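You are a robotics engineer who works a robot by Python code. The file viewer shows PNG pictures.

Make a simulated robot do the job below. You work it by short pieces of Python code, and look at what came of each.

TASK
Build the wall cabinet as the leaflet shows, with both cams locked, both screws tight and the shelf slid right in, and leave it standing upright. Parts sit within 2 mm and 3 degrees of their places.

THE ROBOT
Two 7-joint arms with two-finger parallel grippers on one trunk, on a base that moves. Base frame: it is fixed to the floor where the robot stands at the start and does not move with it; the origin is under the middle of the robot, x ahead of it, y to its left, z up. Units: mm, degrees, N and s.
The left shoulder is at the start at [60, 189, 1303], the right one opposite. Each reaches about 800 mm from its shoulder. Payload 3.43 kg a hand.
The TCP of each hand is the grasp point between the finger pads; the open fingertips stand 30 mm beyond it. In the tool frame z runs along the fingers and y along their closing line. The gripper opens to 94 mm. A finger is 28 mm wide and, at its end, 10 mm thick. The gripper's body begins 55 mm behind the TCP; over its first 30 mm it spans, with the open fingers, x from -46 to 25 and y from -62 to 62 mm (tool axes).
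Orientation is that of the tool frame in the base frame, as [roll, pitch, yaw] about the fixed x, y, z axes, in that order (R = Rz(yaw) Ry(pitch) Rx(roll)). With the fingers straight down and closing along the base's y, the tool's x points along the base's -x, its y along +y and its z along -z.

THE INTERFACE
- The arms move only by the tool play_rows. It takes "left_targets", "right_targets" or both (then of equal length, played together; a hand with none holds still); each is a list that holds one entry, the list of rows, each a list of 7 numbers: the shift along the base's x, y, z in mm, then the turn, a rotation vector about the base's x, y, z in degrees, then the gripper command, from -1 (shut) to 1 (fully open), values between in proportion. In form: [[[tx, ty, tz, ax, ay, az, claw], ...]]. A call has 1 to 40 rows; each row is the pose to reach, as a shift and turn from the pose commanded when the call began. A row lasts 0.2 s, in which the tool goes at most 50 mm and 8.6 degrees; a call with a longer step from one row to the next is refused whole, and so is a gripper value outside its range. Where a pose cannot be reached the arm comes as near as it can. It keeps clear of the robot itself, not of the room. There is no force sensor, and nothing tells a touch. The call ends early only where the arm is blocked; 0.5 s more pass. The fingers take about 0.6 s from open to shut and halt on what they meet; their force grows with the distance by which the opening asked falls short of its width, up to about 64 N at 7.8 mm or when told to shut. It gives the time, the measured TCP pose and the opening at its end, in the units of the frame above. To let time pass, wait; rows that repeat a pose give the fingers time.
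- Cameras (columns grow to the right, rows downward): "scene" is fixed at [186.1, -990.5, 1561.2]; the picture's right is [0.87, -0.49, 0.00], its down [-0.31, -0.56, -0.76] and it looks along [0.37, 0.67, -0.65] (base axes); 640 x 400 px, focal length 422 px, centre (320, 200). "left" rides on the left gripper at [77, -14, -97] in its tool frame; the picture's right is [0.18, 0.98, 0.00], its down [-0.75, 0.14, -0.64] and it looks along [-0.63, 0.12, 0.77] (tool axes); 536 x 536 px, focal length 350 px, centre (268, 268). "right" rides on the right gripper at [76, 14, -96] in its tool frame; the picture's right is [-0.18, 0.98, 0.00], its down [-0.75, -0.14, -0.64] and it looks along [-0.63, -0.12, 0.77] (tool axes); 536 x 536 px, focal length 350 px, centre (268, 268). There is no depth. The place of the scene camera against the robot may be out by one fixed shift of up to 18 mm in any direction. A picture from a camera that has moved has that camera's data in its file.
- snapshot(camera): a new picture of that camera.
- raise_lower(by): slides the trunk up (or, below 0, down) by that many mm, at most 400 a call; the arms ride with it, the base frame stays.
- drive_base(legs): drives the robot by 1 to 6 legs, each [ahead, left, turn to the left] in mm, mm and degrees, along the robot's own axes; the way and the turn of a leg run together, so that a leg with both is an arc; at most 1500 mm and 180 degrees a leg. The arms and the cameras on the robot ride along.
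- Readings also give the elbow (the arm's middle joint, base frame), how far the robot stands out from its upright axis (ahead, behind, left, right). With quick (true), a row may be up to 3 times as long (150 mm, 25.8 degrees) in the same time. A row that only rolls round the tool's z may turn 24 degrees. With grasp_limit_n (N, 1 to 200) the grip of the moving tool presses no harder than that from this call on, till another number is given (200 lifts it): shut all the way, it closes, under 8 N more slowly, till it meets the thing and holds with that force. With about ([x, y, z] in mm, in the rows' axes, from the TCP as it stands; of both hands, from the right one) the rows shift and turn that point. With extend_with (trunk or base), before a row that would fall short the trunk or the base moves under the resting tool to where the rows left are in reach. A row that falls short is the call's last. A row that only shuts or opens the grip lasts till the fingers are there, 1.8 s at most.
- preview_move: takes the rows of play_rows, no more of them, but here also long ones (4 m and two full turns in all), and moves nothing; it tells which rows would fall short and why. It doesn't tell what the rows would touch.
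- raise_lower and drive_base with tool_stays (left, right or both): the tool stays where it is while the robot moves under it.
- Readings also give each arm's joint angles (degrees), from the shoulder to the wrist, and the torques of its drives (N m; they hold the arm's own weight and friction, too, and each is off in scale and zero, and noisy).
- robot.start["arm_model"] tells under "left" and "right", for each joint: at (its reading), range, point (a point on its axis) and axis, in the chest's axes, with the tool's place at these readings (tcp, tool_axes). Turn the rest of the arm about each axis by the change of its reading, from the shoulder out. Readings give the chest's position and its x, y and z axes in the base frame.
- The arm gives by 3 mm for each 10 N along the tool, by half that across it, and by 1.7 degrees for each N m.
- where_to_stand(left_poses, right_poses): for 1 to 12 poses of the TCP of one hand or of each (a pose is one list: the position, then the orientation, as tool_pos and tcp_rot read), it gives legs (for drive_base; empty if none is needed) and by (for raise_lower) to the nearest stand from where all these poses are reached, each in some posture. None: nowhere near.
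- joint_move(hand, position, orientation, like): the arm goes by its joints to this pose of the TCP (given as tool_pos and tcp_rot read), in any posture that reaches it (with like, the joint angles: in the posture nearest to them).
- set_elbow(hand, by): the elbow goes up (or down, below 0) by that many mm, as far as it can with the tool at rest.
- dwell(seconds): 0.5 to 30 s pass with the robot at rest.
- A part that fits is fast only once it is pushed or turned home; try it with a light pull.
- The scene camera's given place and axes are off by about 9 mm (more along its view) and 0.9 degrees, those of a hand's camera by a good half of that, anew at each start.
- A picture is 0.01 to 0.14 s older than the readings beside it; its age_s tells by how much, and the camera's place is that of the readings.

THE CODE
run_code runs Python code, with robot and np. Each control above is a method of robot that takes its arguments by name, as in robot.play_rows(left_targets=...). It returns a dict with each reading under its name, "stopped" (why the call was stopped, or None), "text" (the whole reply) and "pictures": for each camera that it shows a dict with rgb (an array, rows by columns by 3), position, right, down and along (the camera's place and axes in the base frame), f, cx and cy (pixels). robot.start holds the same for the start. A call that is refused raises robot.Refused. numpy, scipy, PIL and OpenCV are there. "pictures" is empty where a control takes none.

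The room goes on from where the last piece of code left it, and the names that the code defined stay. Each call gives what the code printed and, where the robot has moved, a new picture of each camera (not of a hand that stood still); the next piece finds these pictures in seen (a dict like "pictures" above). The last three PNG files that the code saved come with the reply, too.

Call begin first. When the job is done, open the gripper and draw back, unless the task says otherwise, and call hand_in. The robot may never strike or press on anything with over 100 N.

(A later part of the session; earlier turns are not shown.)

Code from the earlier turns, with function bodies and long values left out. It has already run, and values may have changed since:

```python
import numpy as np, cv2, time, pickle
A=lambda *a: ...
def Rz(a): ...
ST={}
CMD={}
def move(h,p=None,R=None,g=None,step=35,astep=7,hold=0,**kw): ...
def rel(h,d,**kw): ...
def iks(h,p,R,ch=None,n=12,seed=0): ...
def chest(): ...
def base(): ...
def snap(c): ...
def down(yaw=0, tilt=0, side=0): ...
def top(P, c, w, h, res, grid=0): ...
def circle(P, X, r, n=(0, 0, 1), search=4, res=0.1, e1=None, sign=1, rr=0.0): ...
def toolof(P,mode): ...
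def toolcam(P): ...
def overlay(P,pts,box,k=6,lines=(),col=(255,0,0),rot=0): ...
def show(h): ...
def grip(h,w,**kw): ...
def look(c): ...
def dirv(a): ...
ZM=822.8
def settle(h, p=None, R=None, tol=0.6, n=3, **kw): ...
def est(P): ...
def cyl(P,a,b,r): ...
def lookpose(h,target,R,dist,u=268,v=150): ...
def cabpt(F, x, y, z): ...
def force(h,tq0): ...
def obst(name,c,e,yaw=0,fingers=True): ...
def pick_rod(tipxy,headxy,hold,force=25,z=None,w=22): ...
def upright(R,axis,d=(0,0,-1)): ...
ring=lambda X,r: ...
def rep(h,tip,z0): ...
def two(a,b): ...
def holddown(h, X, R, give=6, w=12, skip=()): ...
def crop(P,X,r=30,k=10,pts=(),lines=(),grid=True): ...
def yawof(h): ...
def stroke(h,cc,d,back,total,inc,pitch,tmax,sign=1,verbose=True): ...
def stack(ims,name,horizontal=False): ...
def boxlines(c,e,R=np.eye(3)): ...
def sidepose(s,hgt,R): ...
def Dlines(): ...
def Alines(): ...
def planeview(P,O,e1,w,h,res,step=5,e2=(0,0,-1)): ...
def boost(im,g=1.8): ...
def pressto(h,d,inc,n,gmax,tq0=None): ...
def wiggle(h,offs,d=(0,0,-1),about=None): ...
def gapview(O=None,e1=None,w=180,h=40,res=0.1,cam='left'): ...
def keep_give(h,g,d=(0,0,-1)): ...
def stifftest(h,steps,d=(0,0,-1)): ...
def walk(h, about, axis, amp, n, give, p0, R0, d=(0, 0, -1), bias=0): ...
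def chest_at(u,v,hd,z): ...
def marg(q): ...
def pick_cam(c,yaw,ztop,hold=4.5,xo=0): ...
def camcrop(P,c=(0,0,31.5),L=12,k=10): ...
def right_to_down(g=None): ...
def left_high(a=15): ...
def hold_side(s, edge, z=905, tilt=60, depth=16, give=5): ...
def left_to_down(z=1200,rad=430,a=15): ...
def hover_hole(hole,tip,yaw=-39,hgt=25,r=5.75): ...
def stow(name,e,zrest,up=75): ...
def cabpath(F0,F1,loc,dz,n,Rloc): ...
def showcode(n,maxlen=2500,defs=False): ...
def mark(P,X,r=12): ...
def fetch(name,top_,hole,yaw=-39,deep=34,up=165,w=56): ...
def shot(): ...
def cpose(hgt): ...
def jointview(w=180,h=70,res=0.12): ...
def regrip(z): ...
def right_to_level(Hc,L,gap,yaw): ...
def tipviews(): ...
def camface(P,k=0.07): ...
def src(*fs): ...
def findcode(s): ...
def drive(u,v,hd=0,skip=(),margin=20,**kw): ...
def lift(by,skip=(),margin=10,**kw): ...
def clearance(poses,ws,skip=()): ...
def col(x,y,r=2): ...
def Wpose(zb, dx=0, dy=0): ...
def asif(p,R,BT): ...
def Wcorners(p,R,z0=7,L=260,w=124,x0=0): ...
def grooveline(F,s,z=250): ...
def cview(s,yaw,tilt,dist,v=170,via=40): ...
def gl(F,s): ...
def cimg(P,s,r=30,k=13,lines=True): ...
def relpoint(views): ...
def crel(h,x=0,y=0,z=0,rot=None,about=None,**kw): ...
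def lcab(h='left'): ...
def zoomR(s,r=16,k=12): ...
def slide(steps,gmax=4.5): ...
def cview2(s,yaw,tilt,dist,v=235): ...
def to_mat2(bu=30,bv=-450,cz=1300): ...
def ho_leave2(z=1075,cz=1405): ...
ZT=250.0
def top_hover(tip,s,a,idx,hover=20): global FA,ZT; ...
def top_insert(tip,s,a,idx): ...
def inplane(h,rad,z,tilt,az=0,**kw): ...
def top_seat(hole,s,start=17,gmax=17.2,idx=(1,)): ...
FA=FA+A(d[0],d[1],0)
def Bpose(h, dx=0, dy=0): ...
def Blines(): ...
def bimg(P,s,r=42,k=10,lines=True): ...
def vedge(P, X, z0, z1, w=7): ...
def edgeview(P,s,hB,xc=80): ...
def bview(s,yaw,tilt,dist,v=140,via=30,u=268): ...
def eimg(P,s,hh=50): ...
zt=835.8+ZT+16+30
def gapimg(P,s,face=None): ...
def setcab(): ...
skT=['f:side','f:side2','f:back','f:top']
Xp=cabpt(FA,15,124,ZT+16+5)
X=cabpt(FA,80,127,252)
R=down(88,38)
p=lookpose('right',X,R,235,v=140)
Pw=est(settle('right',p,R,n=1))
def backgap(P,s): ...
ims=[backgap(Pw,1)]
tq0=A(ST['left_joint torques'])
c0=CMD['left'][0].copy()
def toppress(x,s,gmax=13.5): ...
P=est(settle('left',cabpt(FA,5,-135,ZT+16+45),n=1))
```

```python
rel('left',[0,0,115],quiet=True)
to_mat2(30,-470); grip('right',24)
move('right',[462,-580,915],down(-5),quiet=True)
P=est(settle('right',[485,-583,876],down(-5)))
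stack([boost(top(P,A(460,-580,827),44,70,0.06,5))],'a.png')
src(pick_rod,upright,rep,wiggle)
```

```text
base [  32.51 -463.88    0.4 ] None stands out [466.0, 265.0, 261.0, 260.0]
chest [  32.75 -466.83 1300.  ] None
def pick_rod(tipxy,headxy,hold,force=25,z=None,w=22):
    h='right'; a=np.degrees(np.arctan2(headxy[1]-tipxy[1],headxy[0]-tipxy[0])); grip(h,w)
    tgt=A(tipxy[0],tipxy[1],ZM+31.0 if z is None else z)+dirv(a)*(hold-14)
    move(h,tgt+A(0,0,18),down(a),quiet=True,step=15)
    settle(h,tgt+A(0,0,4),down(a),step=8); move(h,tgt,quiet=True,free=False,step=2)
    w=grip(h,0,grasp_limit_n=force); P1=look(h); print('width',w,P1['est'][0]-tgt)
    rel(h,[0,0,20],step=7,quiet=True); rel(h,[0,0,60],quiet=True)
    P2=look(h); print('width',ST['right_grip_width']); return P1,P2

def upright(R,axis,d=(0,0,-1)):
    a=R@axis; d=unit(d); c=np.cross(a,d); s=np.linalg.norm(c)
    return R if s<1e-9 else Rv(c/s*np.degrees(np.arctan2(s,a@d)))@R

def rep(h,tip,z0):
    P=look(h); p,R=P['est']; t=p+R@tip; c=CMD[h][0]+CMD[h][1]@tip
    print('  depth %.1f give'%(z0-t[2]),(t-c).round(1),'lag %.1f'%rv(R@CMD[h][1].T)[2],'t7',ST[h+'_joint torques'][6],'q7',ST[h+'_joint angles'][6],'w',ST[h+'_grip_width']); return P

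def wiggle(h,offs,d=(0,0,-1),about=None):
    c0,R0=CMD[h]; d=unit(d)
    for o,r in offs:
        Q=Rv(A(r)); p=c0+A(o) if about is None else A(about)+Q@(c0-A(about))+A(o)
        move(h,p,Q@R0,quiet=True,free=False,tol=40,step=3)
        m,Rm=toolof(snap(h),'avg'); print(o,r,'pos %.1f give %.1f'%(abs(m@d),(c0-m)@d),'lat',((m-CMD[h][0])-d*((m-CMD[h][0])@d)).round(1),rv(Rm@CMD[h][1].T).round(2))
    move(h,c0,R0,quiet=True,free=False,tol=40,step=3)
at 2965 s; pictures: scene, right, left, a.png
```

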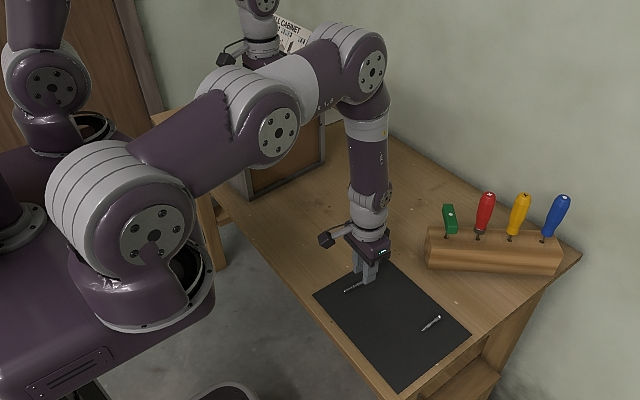

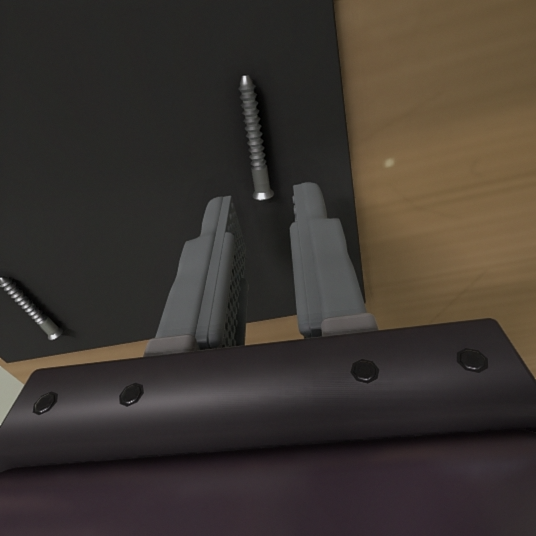

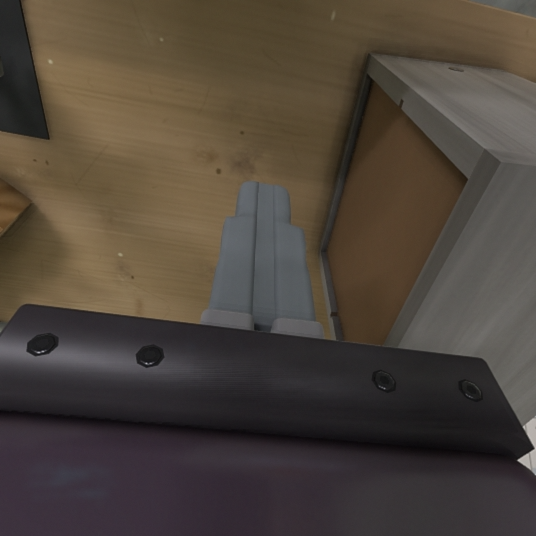

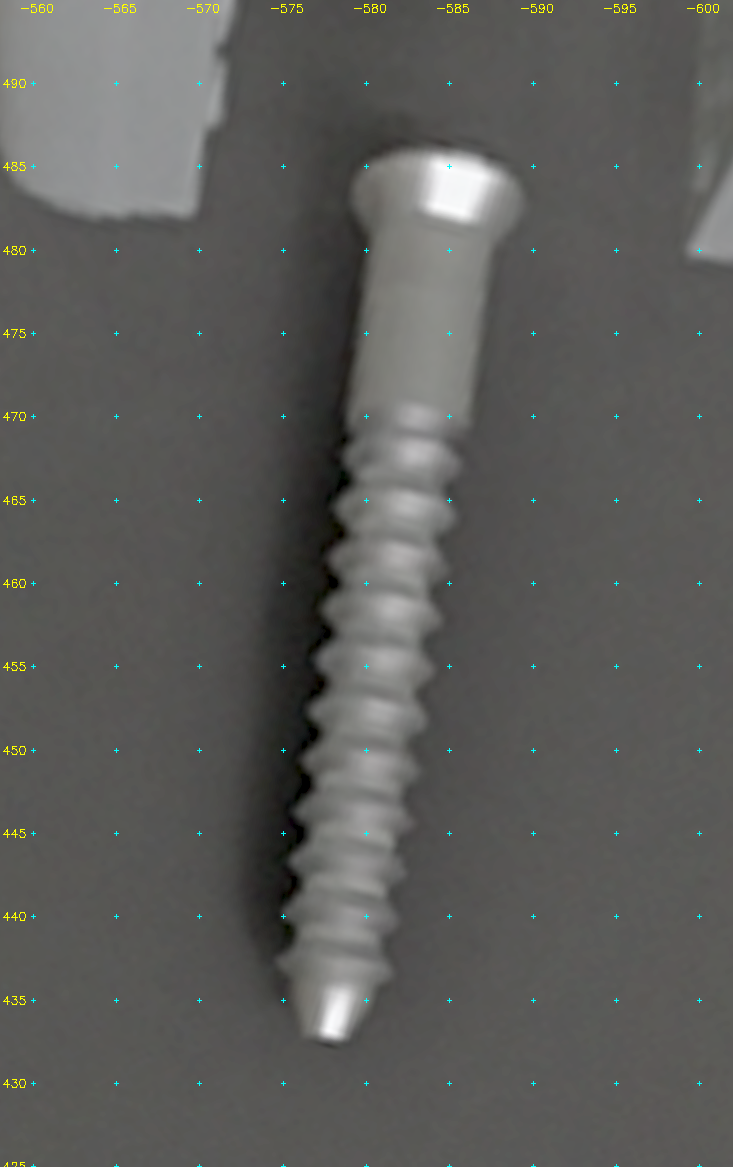

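```python
P1,P2=pick_rod((433,-577.6),(483.2,-584.4),46.0,force=30,z=ZM+30.7)
Q=toolcam(P2)
stack([overlay(Q,[],(200,90,330,240),6,cyl(Q,(32,0,26.5),(-18,0,25.5),3.5))],'a.png')
```

```text
width 5.9 [-0.99 -0.22  0.53]
width 5.9
at 2973 s; pictures: scene, right, a.png
```

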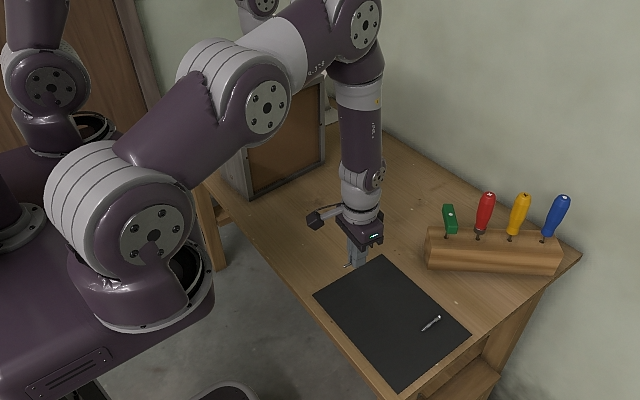

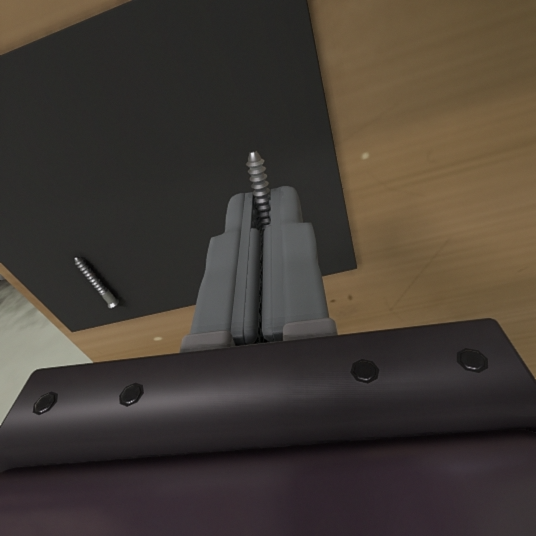

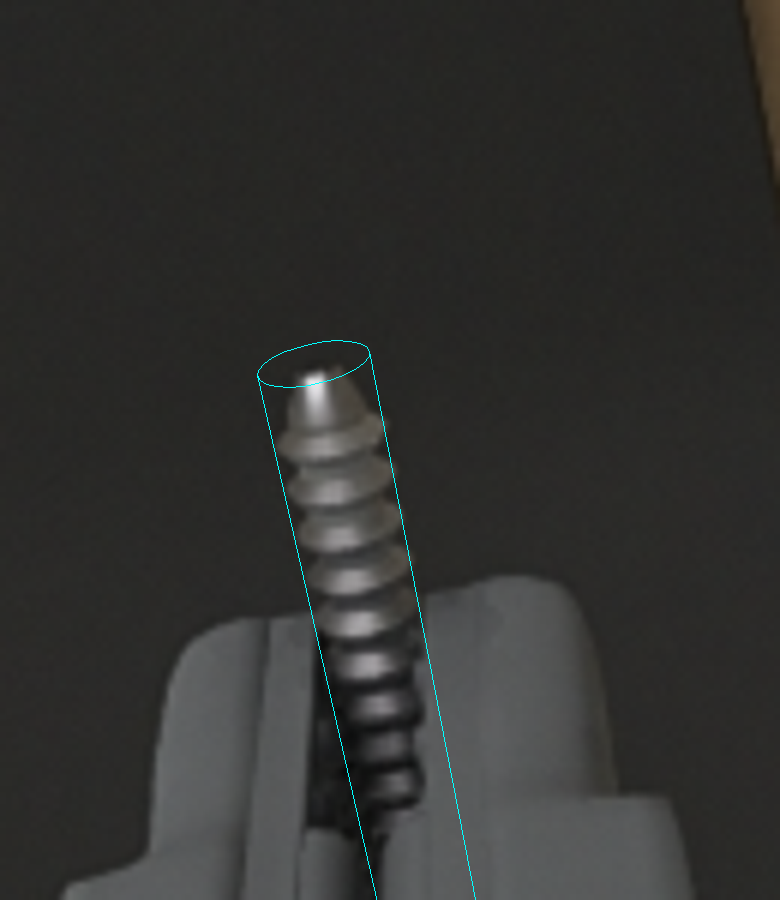

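```python
stip=A(31.5,0,26.8)
b=base(); move('right',A(b[0]+430,b[1]-189,1020),down(0),quiet=True); lift(1405-chest()[0][2])
drive(-70,-330,0)
inplane('right',400,1170,0,az=20); inplane('right',500,1190,88,az=20)
grip('left',94)
def shole(s): return cabpt(FA,0,127*s,ZT+16)
P=est(settle('left',shole(-1)+A(10,0,100),down(0),n=1)); c=circle(P,shole(-1),5,search=6); print(c)
FA=FA+A(*(c[0]-shole(-1))[:2],0); setcab()
Pl=est(settle('left',shole(-1)+A(25,50,80),down(-100),n=1)); show('left')
Rs=down(50,89); 
move('right',shole(-1)+A(-60,-70,45)-Rs@stip,Rs,quiet=True); settle('right',shole(-1)+A(0,0,8)-Rs@stip,Rs,step=15); show('right')
Pl=est(look('left'))
def simg(P,X,r=40,k=10,**kw):
    Q=dict(P); Q['rgb']=np.clip(P['rgb'].astype(float)*1.5,0,255).astype(np.uint8); return crop(Q,X,r=r,k=k,**kw)
t=CMD['right'][0]+CMD['right'][1]@stip
stack([simg(Pl,shole(-1)+A(0,0,10),pts=[t,shole(-1)],lines=[[t,t-A(0,0,8)]]+ring(shole(-1),5))],'a.png')
```

```text
chest [  33.99 -466.58 1405.1 ] None
base [ -71.05 -331.76   -0.1 ] None stands out [476.0, 244.0, 262.0, 255.0]
right t=2979.2 p [ 363.4 -384.  1168.6] rpy [-179.8    0.  -160. ] w 5.9 | m-c [-0.3  0.2 -0.4] [-0. -0.  0.] q [-20  50  -9 114   0  24   0]
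right t=2982.3 p [ 460.4 -353.5 1188. ] rpy [ 177.3   88.2 -162.6] w 5.9 | m-c [ 0.5 -0.8 -0.6] [ 0.  -0.   0.1] q [-19  66  12 112  -1 -99   0]
(array([ 418.05, -111.43, 1101.04]), 0.6867465376853943, 5)
left t=2988.7 p [ 443.5  -61.2 1181.7] rpy [179.8   0.2  80.2] w 93.8 | m-c [0.2 0.1 0.2] [-0.1 -0.   0.1] q [  10   44   13   84    0   39 -110]
right t=2992.7 p [ 401.1 -132.  1140.2] rpy [ 176.5   88.8 -133.6] w 5.9 | m-c [-0.  -0.2 -0.3] [-0.   0.1 -0. ] q [-39  77   9  91 -10 -87   0]
at 2993 s; pictures: scene, right, left, a.png
```

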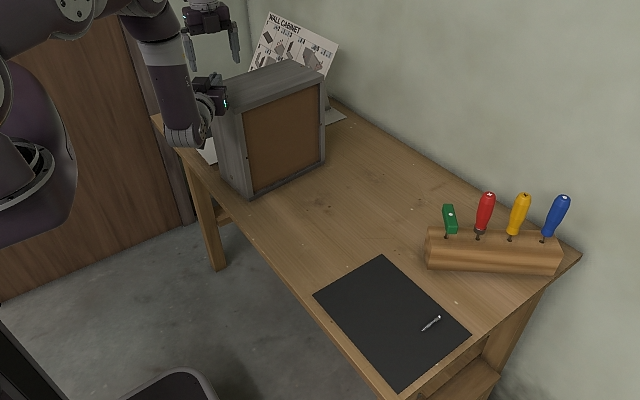

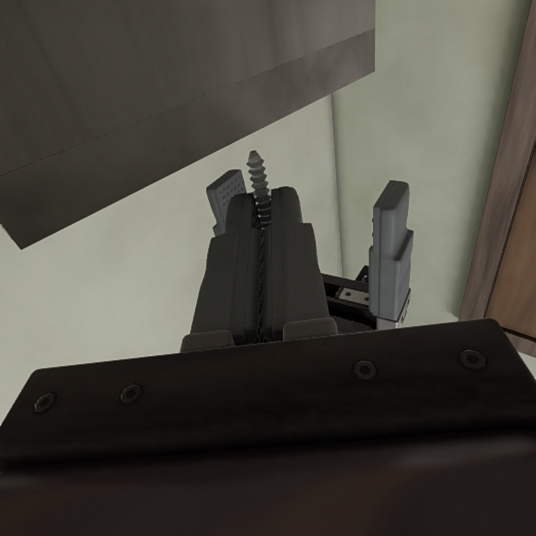

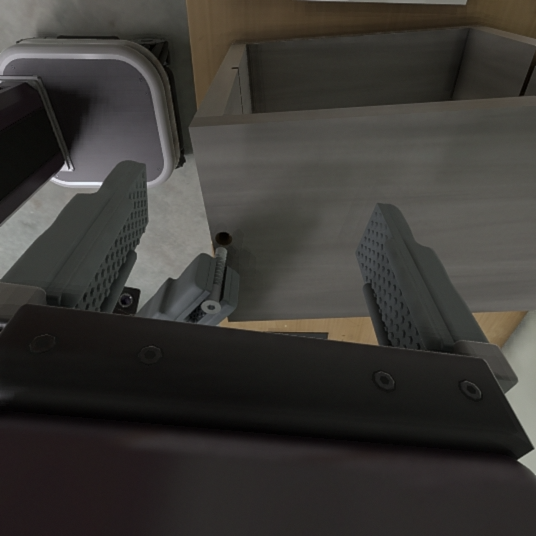

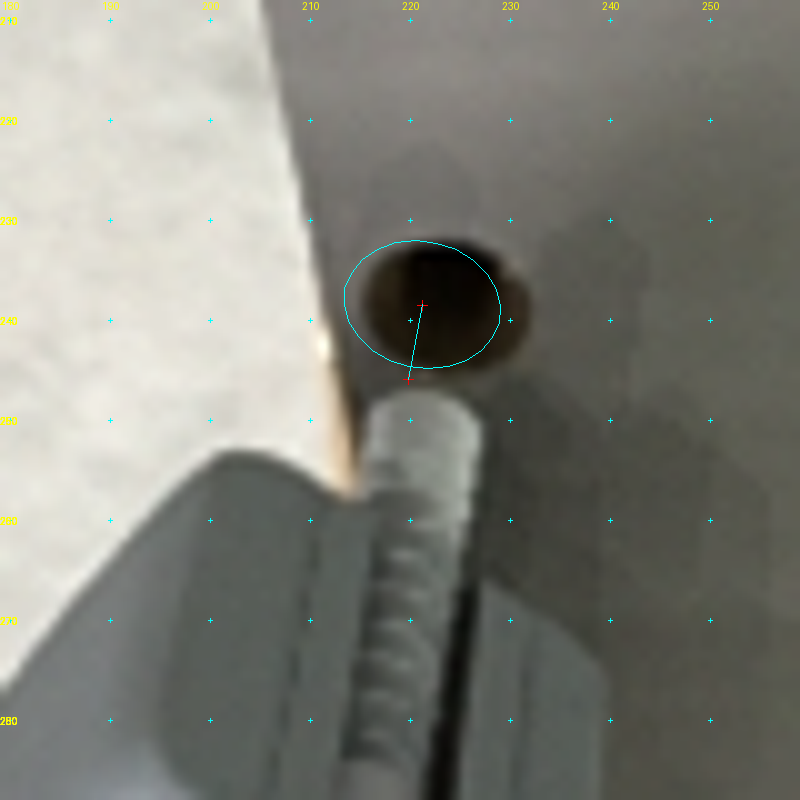

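```python
ims=[]; tq0=A(ST['right_joint torques'])
for s in (6,5,4,4,3):
    rel('right',[0,0,-s],quiet=True,free=False,step=3,tol=20,skip=skT); m,Rm=toolof(snap('right'),'avg'); g=m-CMD['right'][0]
    print('depth %.1f'%(shole(-1)[2]-(m+Rm@stip)[2]),g.round(1),force('right',tq0).round(0)); ims.append(simg(est(look('left')),shole(-1)+A(0,0,10),r=30,k=6))
    if g[2]>3: break
stack(ims,'a.png',True)
```

```text
depth -1.4 [ 0.6 -0.4  0. ] [1. 1. 0.]
depth 2.0 [0.1 1.1 1.6] [0. 0. 0.]
depth 6.7 [ 0.1 -0.8  0.8] [1. 1. 1.]
depth 11.5 [ 0.8 -0.1  0.1] [-2. -0. -0.]
depth 13.8 [ 1.5 -0.6  0.7] [-1.  1. -1.]
at 2996 s; pictures: scene, right, a.png
```

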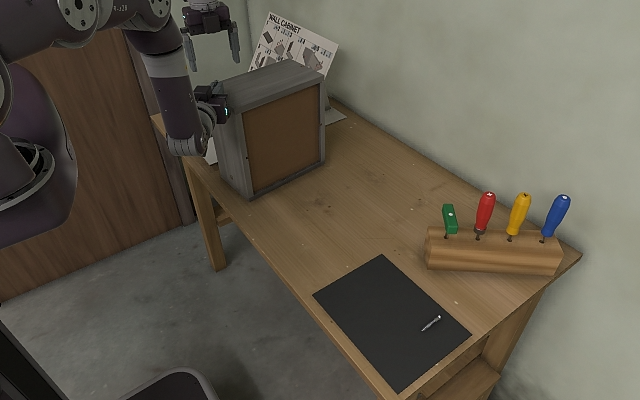

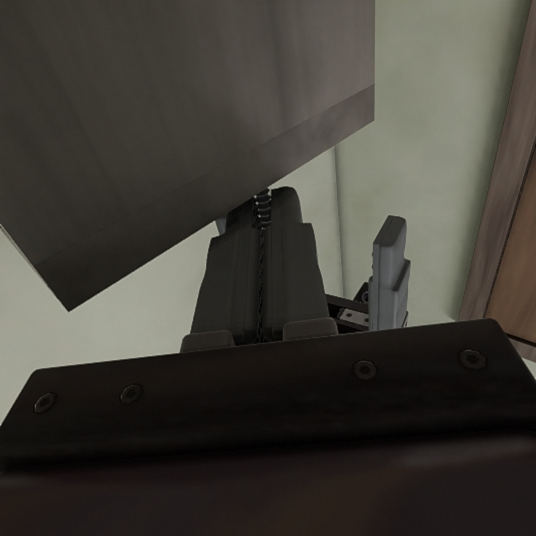

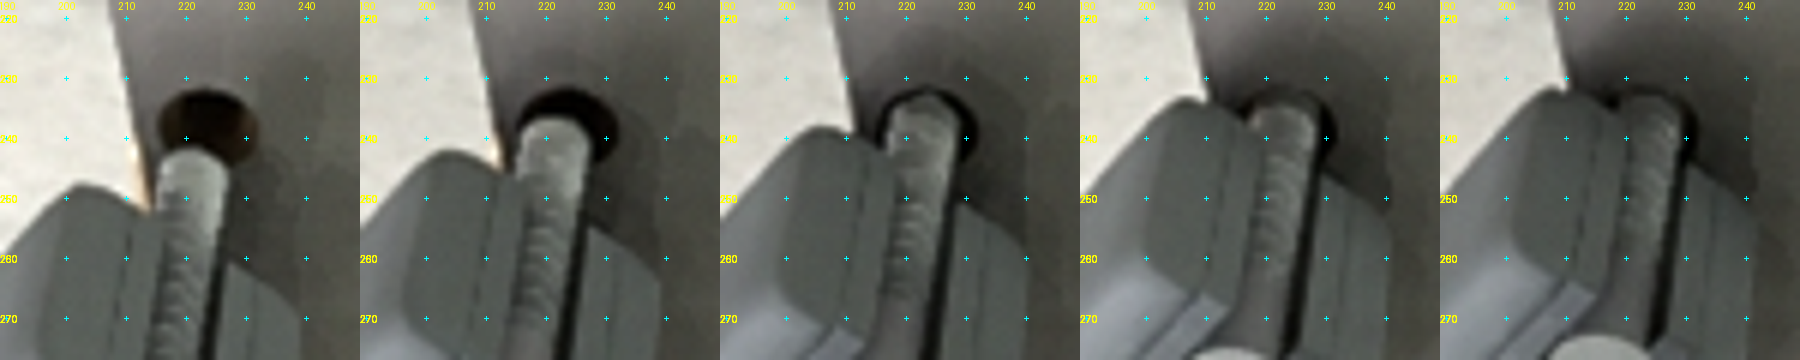

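```python
grip('right',26,skip=skT); rel('right',-Rs[:,2]*45+A(0,0,6),quiet=True,step=10,skip=skT); rel('right',-Rs[:,2]*40+A(0,-30,50),quiet=True)
obst('scr1',shole(-1)+A(0,0,17),(5,5,17))
Pa=est(look('left'))
Pb=est(settle('left',shole(-1)+A(45,0,62),down(0),n=1)); show('left')
for P in (Pa,Pb): print([circle(P,shole(-1)+A(0,0,h),5,search=5) for h in (31,)])
stack([simg(Pa,shole(-1)+A(0,0,20),r=35,k=11),simg(Pb,shole(-1)+A(0,0,25),r=35,k=11)],'a.png',True)
```

```text
left t=3002.6 p [ 463.7 -111.4 1161.3] rpy [-180.    -0.2 -179.8] w 93.8 | m-c [ 0.3 -0.  -0.7] [-0.   0.1  0.1] q [ 4 48 13 79  0 40 -3]
[(array([ 421.8 , -108.38, 1132.04]), 0.11305467784404755, 5)]
[(array([ 413.3 , -112.98, 1132.04]), 0.4544311463832855, 5)]
at 3003 s; pictures: scene, right, left, a.png
```

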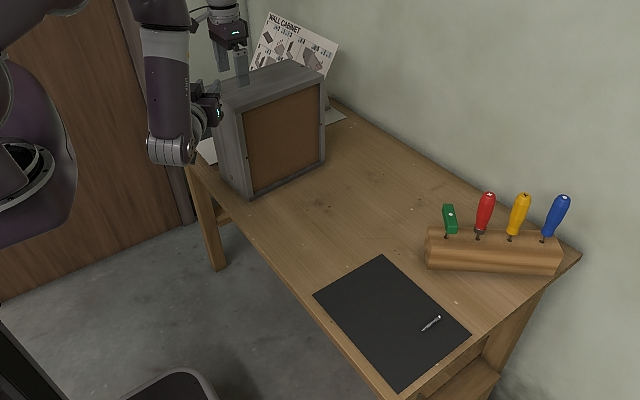

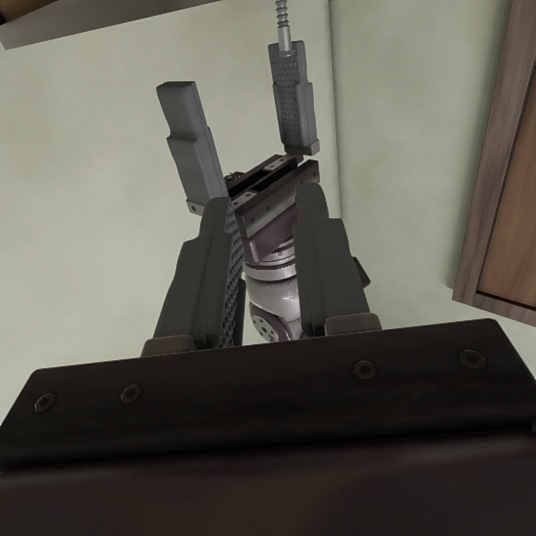

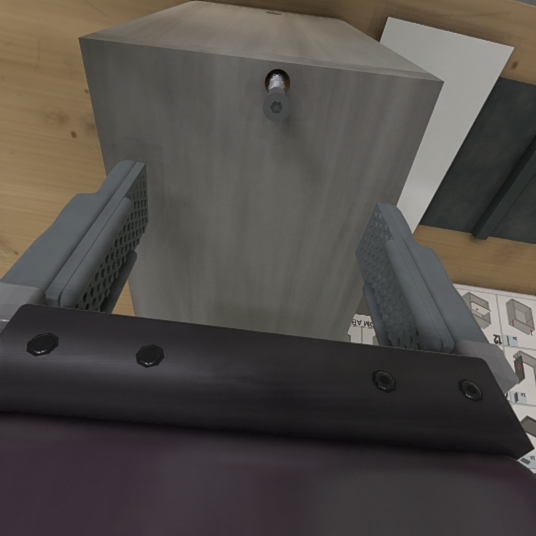

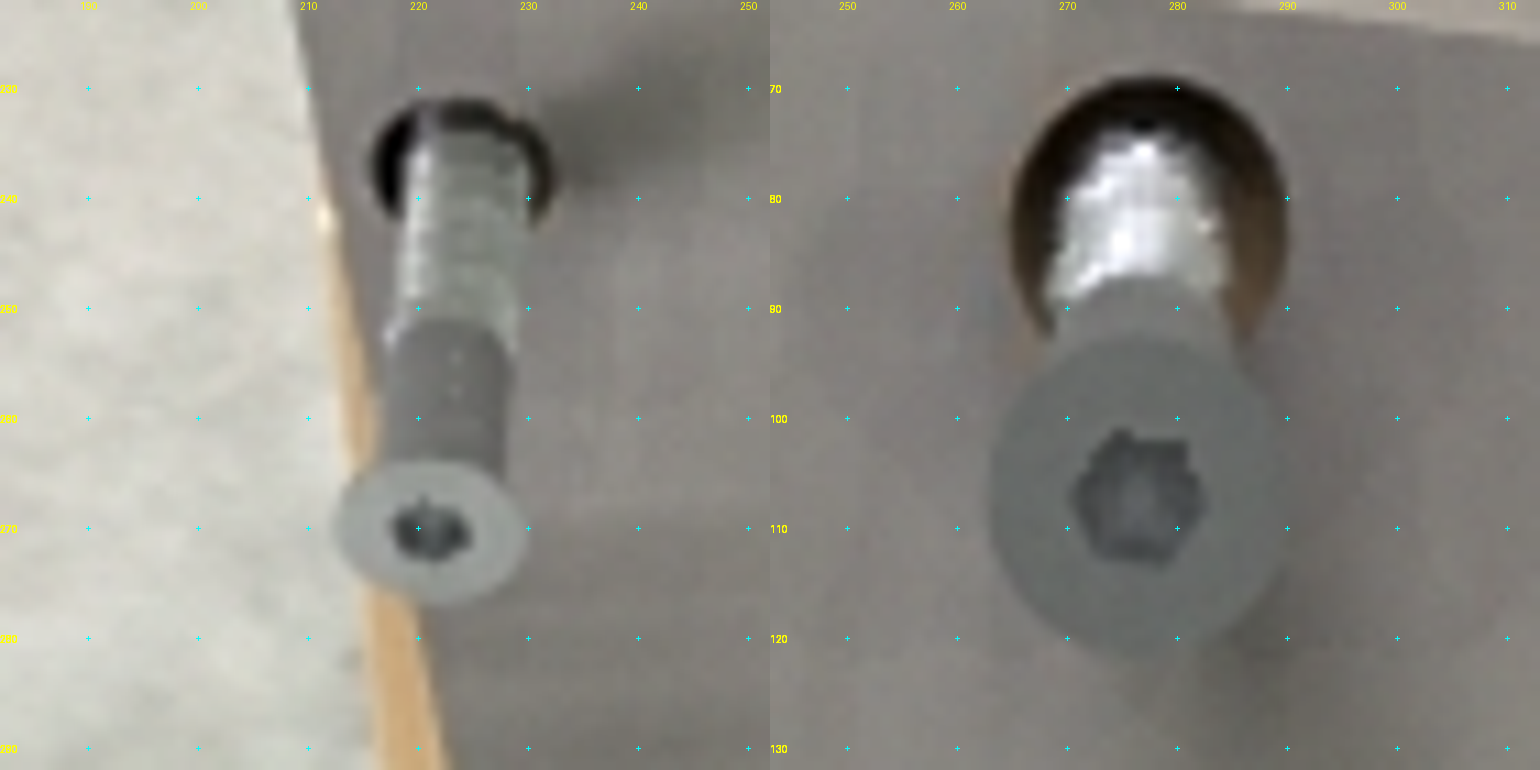

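```python
move('left',CMD['left'][0]+A(0,0,110),quiet=True)
inplane('right',500,1190,88,az=15); inplane('right',400,1170,0,az=15)
def to_mat2(bu=30,bv=-450,cz=1300,zl=1290):
    b=base(); c=chest()[0][2]
    def rp(x,y,z): return A(b[0],b[1],0)+Rz(b[2])@A(x,y,z)
    move('left',rp(400,170,zl),down(b[2]),quiet=True)
    move('right',rp(420,-170,c-250),down(b[2]),quiet=True)
    drive(bu,bv,0); lift(cz-chest()[0][2])
drive(-70,-470,0); to_mat2(40,-475); grip('right',24)
move('right',[525,-743,915],down(-8),quiet=True)
P=est(settle('right',[549,-746,876],down(-8)))
stack([boost(top(P,A(523,-743,827),44,70,0.06,5))],'a.png')
```

```text
right t=3005.9 p [ 471.4 -391.6 1190.7] rpy [-178.3   88.5 -163.1] w 25.4 | m-c [-0.1  0.3  0.2] [ 0.  -0.1  0.1] q [-15  62  19 108   0 -98   0]
right t=3008.9 p [ 375.1 -417.4 1171.3] rpy [-179.7   -0.2 -165. ] w 25.4 | m-c [-0.   0.2  0.4] [-0.1  0.   0. ] q [-15  45  -1 110  -1  26   1]
base [ -71.67 -467.02   -0.3 ] None stands out [579.0, 242.0, 277.0, 271.0]
base [  46.93 -472.73   -0.1 ] None stands out [468.0, 257.0, 266.0, 265.0]
chest [  43.85 -473.95 1299.7 ] None
at 3022 s; pictures: scene, right, left, a.png
```

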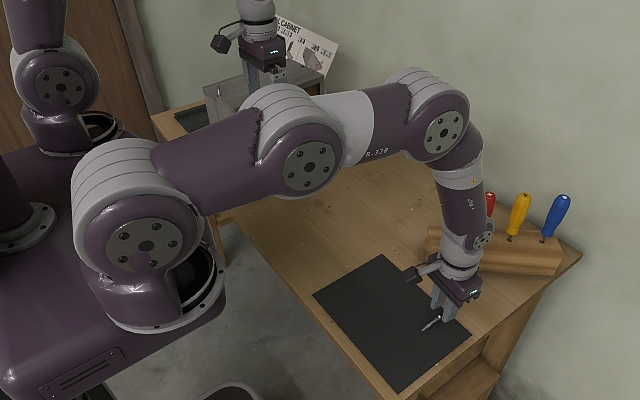

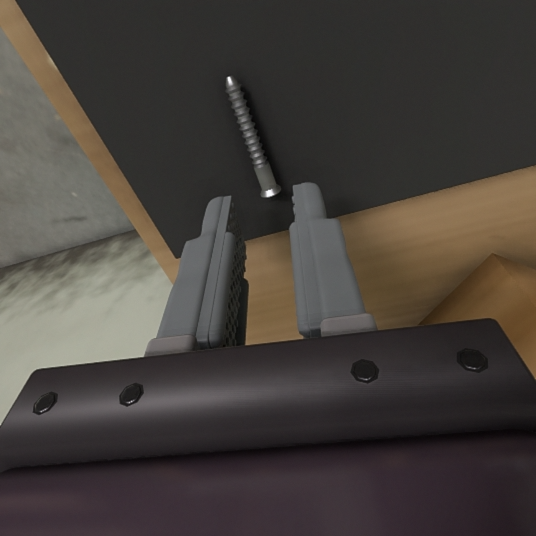

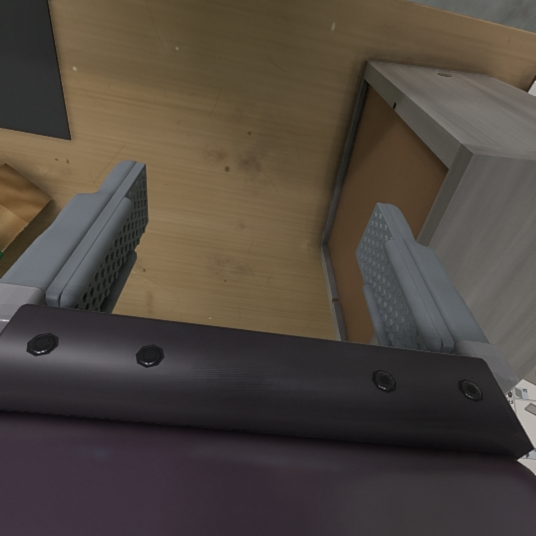

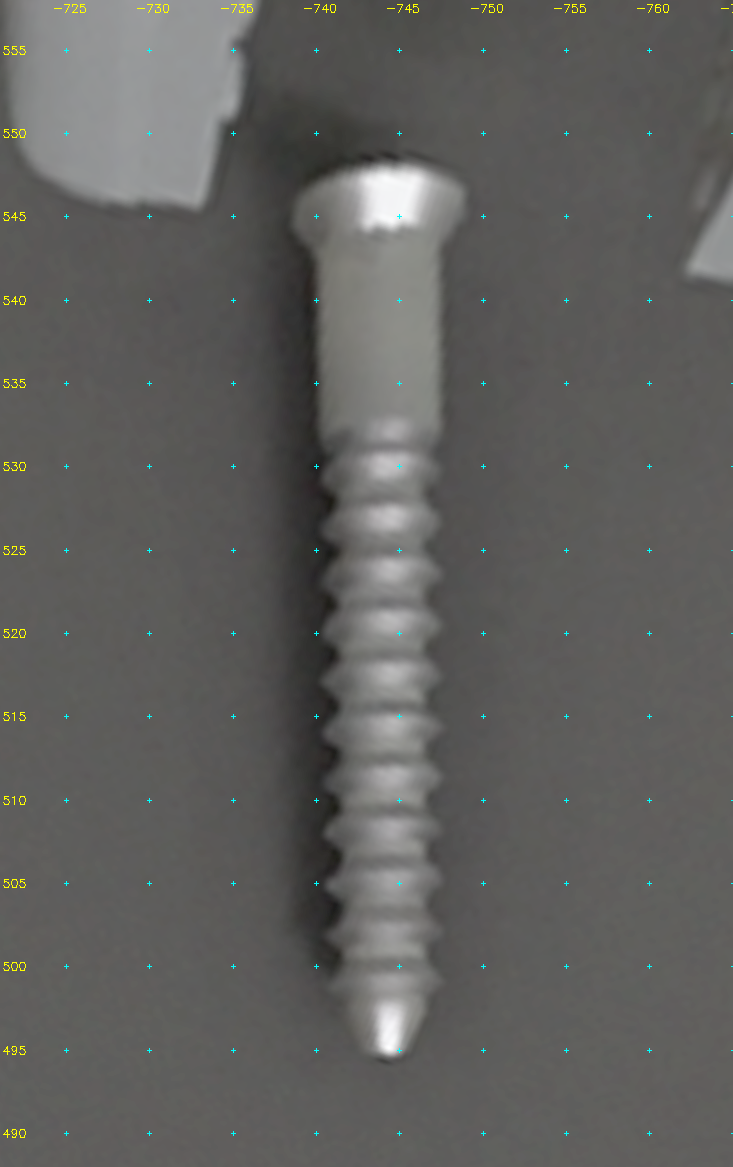

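```python
P1,P2=pick_rod((495,-744.2),(545.2,-743.7),46.0,force=30,z=ZM+30.7)
Q=toolcam(P2); i1=overlay(Q,[],(200,90,330,240),5,cyl(Q,(31.5,0,26.8),(-18,0,25.8),3.5))
b=base(); move('right',A(b[0]+430,b[1]-189,1020),down(0),quiet=True); lift(1405-chest()[0][2])
inplane('right',400,1190,0,az=5); inplane('right',520,1200,88,az=5)
Rs=down(110,89); pS=shole(1)+A(0,0,8)-Rs@stip
print([np.round(s).astype(int).tolist() for s in iks('right',pS,Rs,ch=chest_at(215,-380,0,1405))])
stack([i1],'a.png')
```

```text
width 6.1 [-0.29 -1.16 -0.06]
width 5.7
chest [  43.76 -474.75 1406.4 ] None
right t=3032.6 p [ 505.1 -627.1 1187.2] rpy [-179.7    0.2 -175.5] w 5.7 | m-c [ 0.   0.1 -0.8] [-0.1 -0.1 -0.1] q [ -5  43   0 108  -1  29   1]
right t=3036.1 p [ 623.6 -616.8 1203.5] rpy [-177.7   88.  -172.9] w 5.7 | m-c [-0.3  0.2  1. ] [-0. -0. -0.] q [ -5  67   6 112   0 -94   0]
[]
at 3036 s; pictures: scene, right, left, a.png
```

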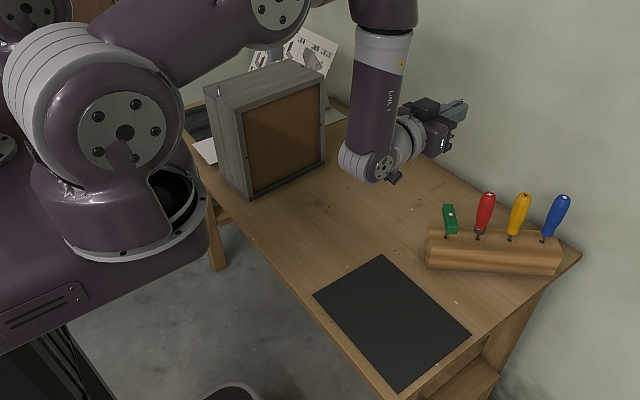

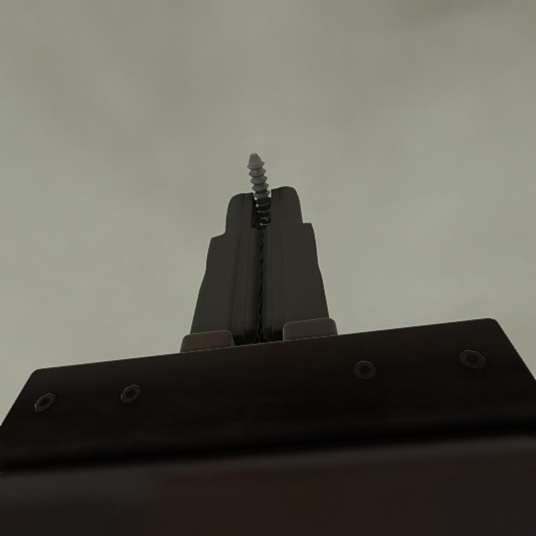

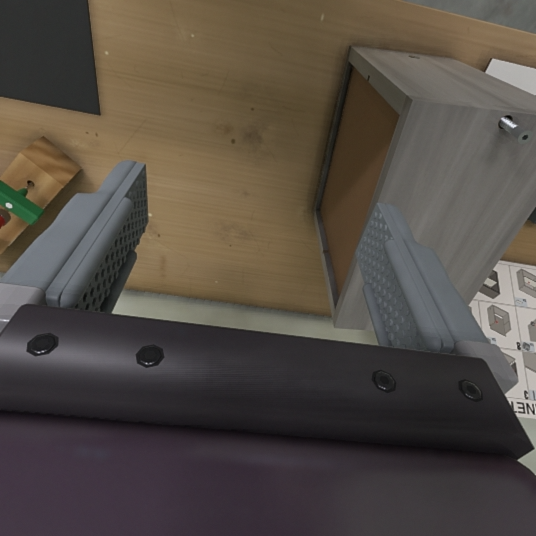

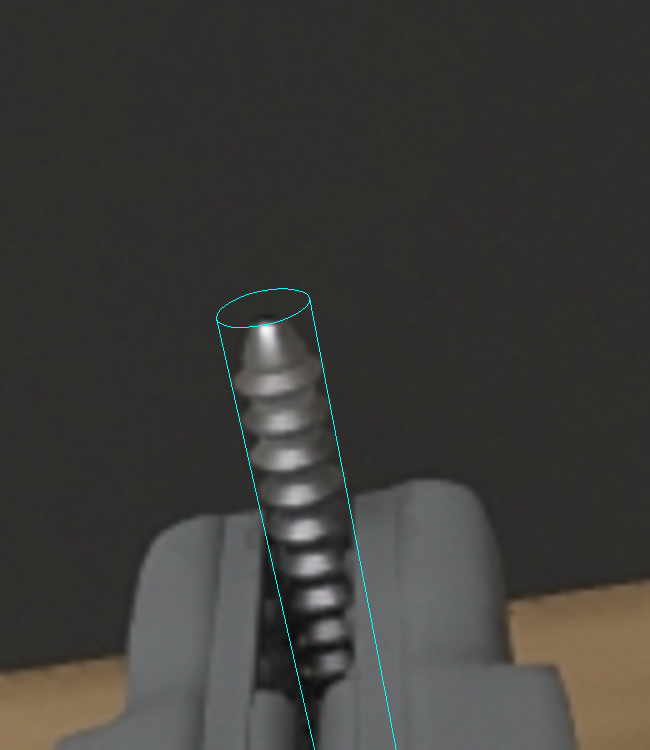

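```python
stip=A(30.7,0,26.8)
for yaw in (94,100,110):
    Rs=down(yaw,89); pS=shole(1)+A(0,0,8)-Rs@stip
    cl=[clearance({'right':(pS-A(0,0,d),Rs),'left':(A(500,-100,1400),down(0))},{'right':26,'left':94},set(skT)|{'hands'}) for d in (8,16,20)]
    print(yaw,[(round(c[0],1),c[1]) for c in cl])
    for bt in ((240,-300,0),(240,-200,0),(220,-300,20),(200,-350,30)):
        for cz in (1340,1405):
            s=iks('right',pS,Rs,ch=chest_at(*bt,cz),n=6); print('   ',bt,cz,[np.round(x).astype(int).tolist() for x in s[:1]])
```

```text
94 [(np.float64(4.5), 'right body - top'), (np.float64(1.1), 'right body - top'), (np.float64(1.1), 'right body - top')]
    (240, -300, 0) 1340 [[-23, 62, 24, 75, -72, -83, 17]]
    (240, -300, 0) 1405 [[-24, 75, 22, 66, -72, -84, 16]]
    (240, -200, 0) 1340 [[-10, 59, 27, 81, -85, -88, 13]]
    (240, -200, 0) 1405 [[-10, 72, 25, 72, -85, -88, 11]]
    (220, -300, 20) 1340 [[-1, 56, 30, 85, -73, -87, 9]]
    (220, -300, 20) 1405 [[-1, 69, 29, 75, -73, -87, 7]]
    (200, -350, 30) 1340 [[5, 57, 29, 84, -69, -86, 10]]
    (200, -350, 30) 1405 [[5, 69, 28, 74, -69, -86, 8]]
100 [(np.float64(4.8), 'right body - top'), (np.float64(2.0), 'right body - top'), (np.float64(2.0), 'right body - top')]
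    (240, -300, 0) 1340 [[-23, 66, 21, 70, -79, -84, 22]]
    (240, -300, 0) 1405 [[-23, 79, 18, 61, -79, -85, 22]]
    (240, -200, 0) 1340 [[-10, 62, 24, 76, -91, -89, 17]]
    (240, -200, 0) 1405 [[-10, 75, 22, 67, -91, -89, 16]]
    (220, -300, 20) 1340 [[0, 59, 27, 81, -80, -87, 13]]
    (220, -300, 20) 1405 [[0, 72, 25, 71, -80, -87, 12]]
    (200, -350, 30) 1340 [[6, 60, 26, 80, -77, -86, 14]]
    (200, -350, 30) 1405 [[6, 72, 25, 70, -76, -86, 12]]
110 [(np.float64(6.1), 'right body - top'), (np.float64(4.2), 'right body - top'), (np.float64(4.2), 'right body - top')]
    (240, -300, 0) 1340 [[-22, 73, 16, 60, -89, -88, 31]]
    (240, -300, 0) 1405 [[-22, 87, 11, 50, -89, -88, 32]]
    (240, -200, 0) 1340 [[-10, 68, 20, 67, -99, -94, 25]]
    (240, -200, 0) 1405 [[-10, 81, 17, 57, -99, -93, 25]]
    (220, -300, 20) 1340 [[0, 64, 22, 72, -91, -89, 21]]
    (220, -300, 20) 1405 [[0, 77, 20, 63, -91, -89, 20]]
    (200, -350, 30) 1340 [[7, 65, 22, 71, -87, -88, 22]]
    (200, -350, 30) 1405 [[7, 78, 19, 62, -87, -88, 21]]
at 3036 s; pictures: none, as the robot has not moved
```

```python
b=base(); move('right',A(b[0]+470,b[1]-130,1220),down(60,88),quiet=True); show('right')
drive(150,-300,0); drive(238,-245,0)
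P=est(settle('left',shole(1)+A(-15,0,120),down(0),n=1)); c=circle(P,shole(1),5,search=6); print(c, c[0]-shole(1))
Hf=c[0].copy()
Pl=est(settle('left',Hf+A(-22,55,80),down(-80),n=1)); show('left')
Rs=down(110,88)
move('right',Hf+A(15,-70,50)-Rs@stip,Rs,quiet=True); settle('right',Hf+A(0,0,8)-Rs@stip,Rs,step=15); show('right')
Pl=est(look('left')); t=CMD['right'][0]+CMD['right'][1]@stip
stack([simg(Pl,Hf+A(0,0,10),pts=[t,Hf],lines=[[t,t-A(0,0,8)]]+ring(Hf,5))],'a.png')
```

```text
right t=3038.3 p [ 517.8 -604.5 1219.9] rpy [ 168.7   88.  -131.2] w 5.7 | m-c [ 0.3 -0.5 -0. ] [0.1 0.1 0. ] q [ 21  64   7 111 -81 -88  -1]
base [ 145.33 -301.68    0.  ] None stands out [502.0, 258.0, 260.0, 361.0]
base [ 239.33 -242.74    0.2 ] None stands out [502.0, 263.0, 266.0, 361.0]
(array([ 672.6 ,  -92.67, 1101.04]), 0.7368993163108826, 5) [ 1.35 -1.35  0.  ]
left t=3046.8 p [ 652.   -35.5 1180.8] rpy [-180.     0.5  100.1] w 93.8 | m-c [ 0.5  0.8 -0.1] [-0.2 -0.   0. ] q [  3  25  27 105   1  23 -84]
right t=3052.0 p [ 682.1 -116.7 1140.2] rpy [-175.1   88.1  -65.1] w 5.7 | m-c [ 0.4  0.1 -0.2] [ 0.1 -0.1  0. ] q [-15  90  -3  67 -95 -90  25]
at 3052 s; pictures: scene, right, left, a.png
```

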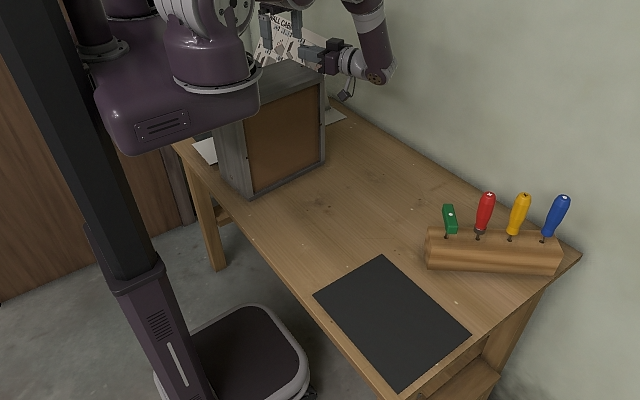

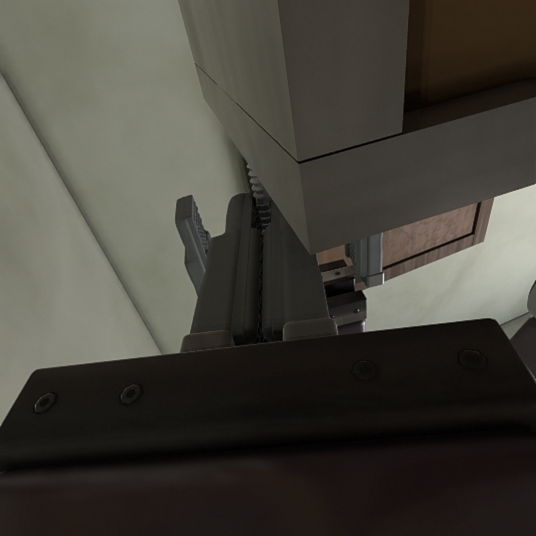

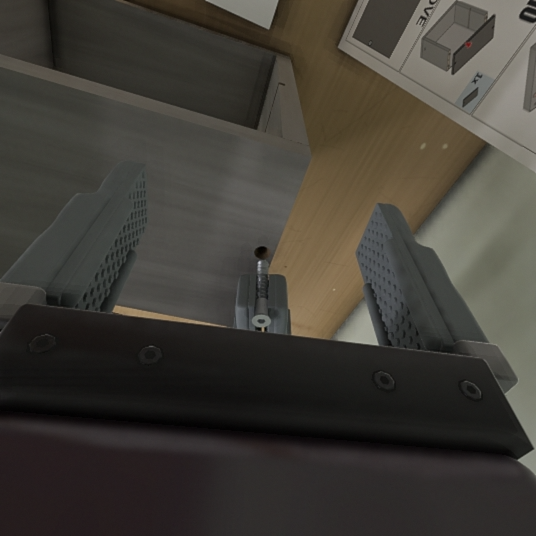

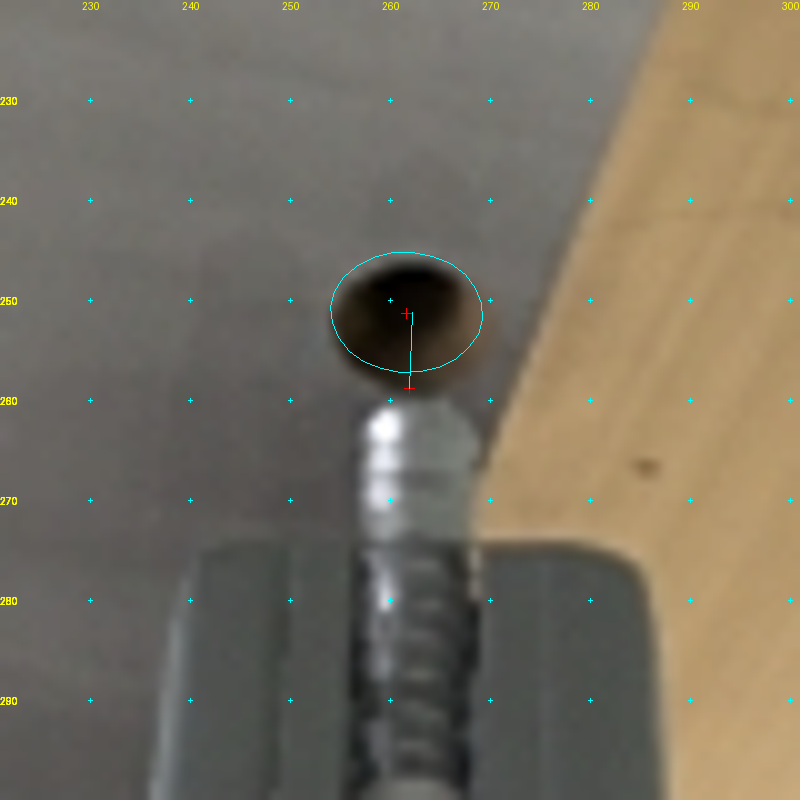

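```python
ims=[]; tq0=A(ST['right_joint torques']); ok=True
for s in (6,5,4,3,3):
    rel('right',[0,0,-s],quiet=True,free=False,step=3,tol=20,skip=skT,margin=1); m,Rm=toolof(snap('right'),'avg'); g=m-CMD['right'][0]; dep=Hf[2]-(m+Rm@stip)[2]
    print('depth %.1f'%dep,g.round(1),force('right',tq0).round(0)); ims.append(simg(est(look('left')),Hf+A(0,0,10),r=30,k=5))
    if g[2]>3: break
if dep>8:
    grip('right',26,skip=skT,margin=1); ims.append(simg(est(look('left')),Hf+A(0,0,10),r=30,k=5))
    rel('right',-Rs[:,2]*30+A(0,0,8),quiet=True,step=10,skip=skT,margin=1); rel('right',-Rs[:,2]*30+A(-20,-30,60),quiet=True,skip=skT)
    obst('scr2',Hf+A(0,0,17),(5,5,17)); stack([simg(est(look('left')),Hf+A(0,0,20),r=35,k=10)],'b.png')
stack(ims,'a.png',True)
```

```text
depth -1.8 [-0.1 -1.1 -0.1] [ 0.  1. -0.]
depth 1.6 [0.6 0.5 1.4] [ 1.  0. -0.]
depth 5.6 [ 0.9 -0.2  1.5] [ 0.  1. -0.]
depth 9.6 [ 0.6 -0.8  0.5] [ 1.  2. -1.]
depth 12.2 [ 0.7 -1.1  0.9] [ 1.  3. -2.]
at 3058 s; pictures: scene, right, b.png, a.png
```

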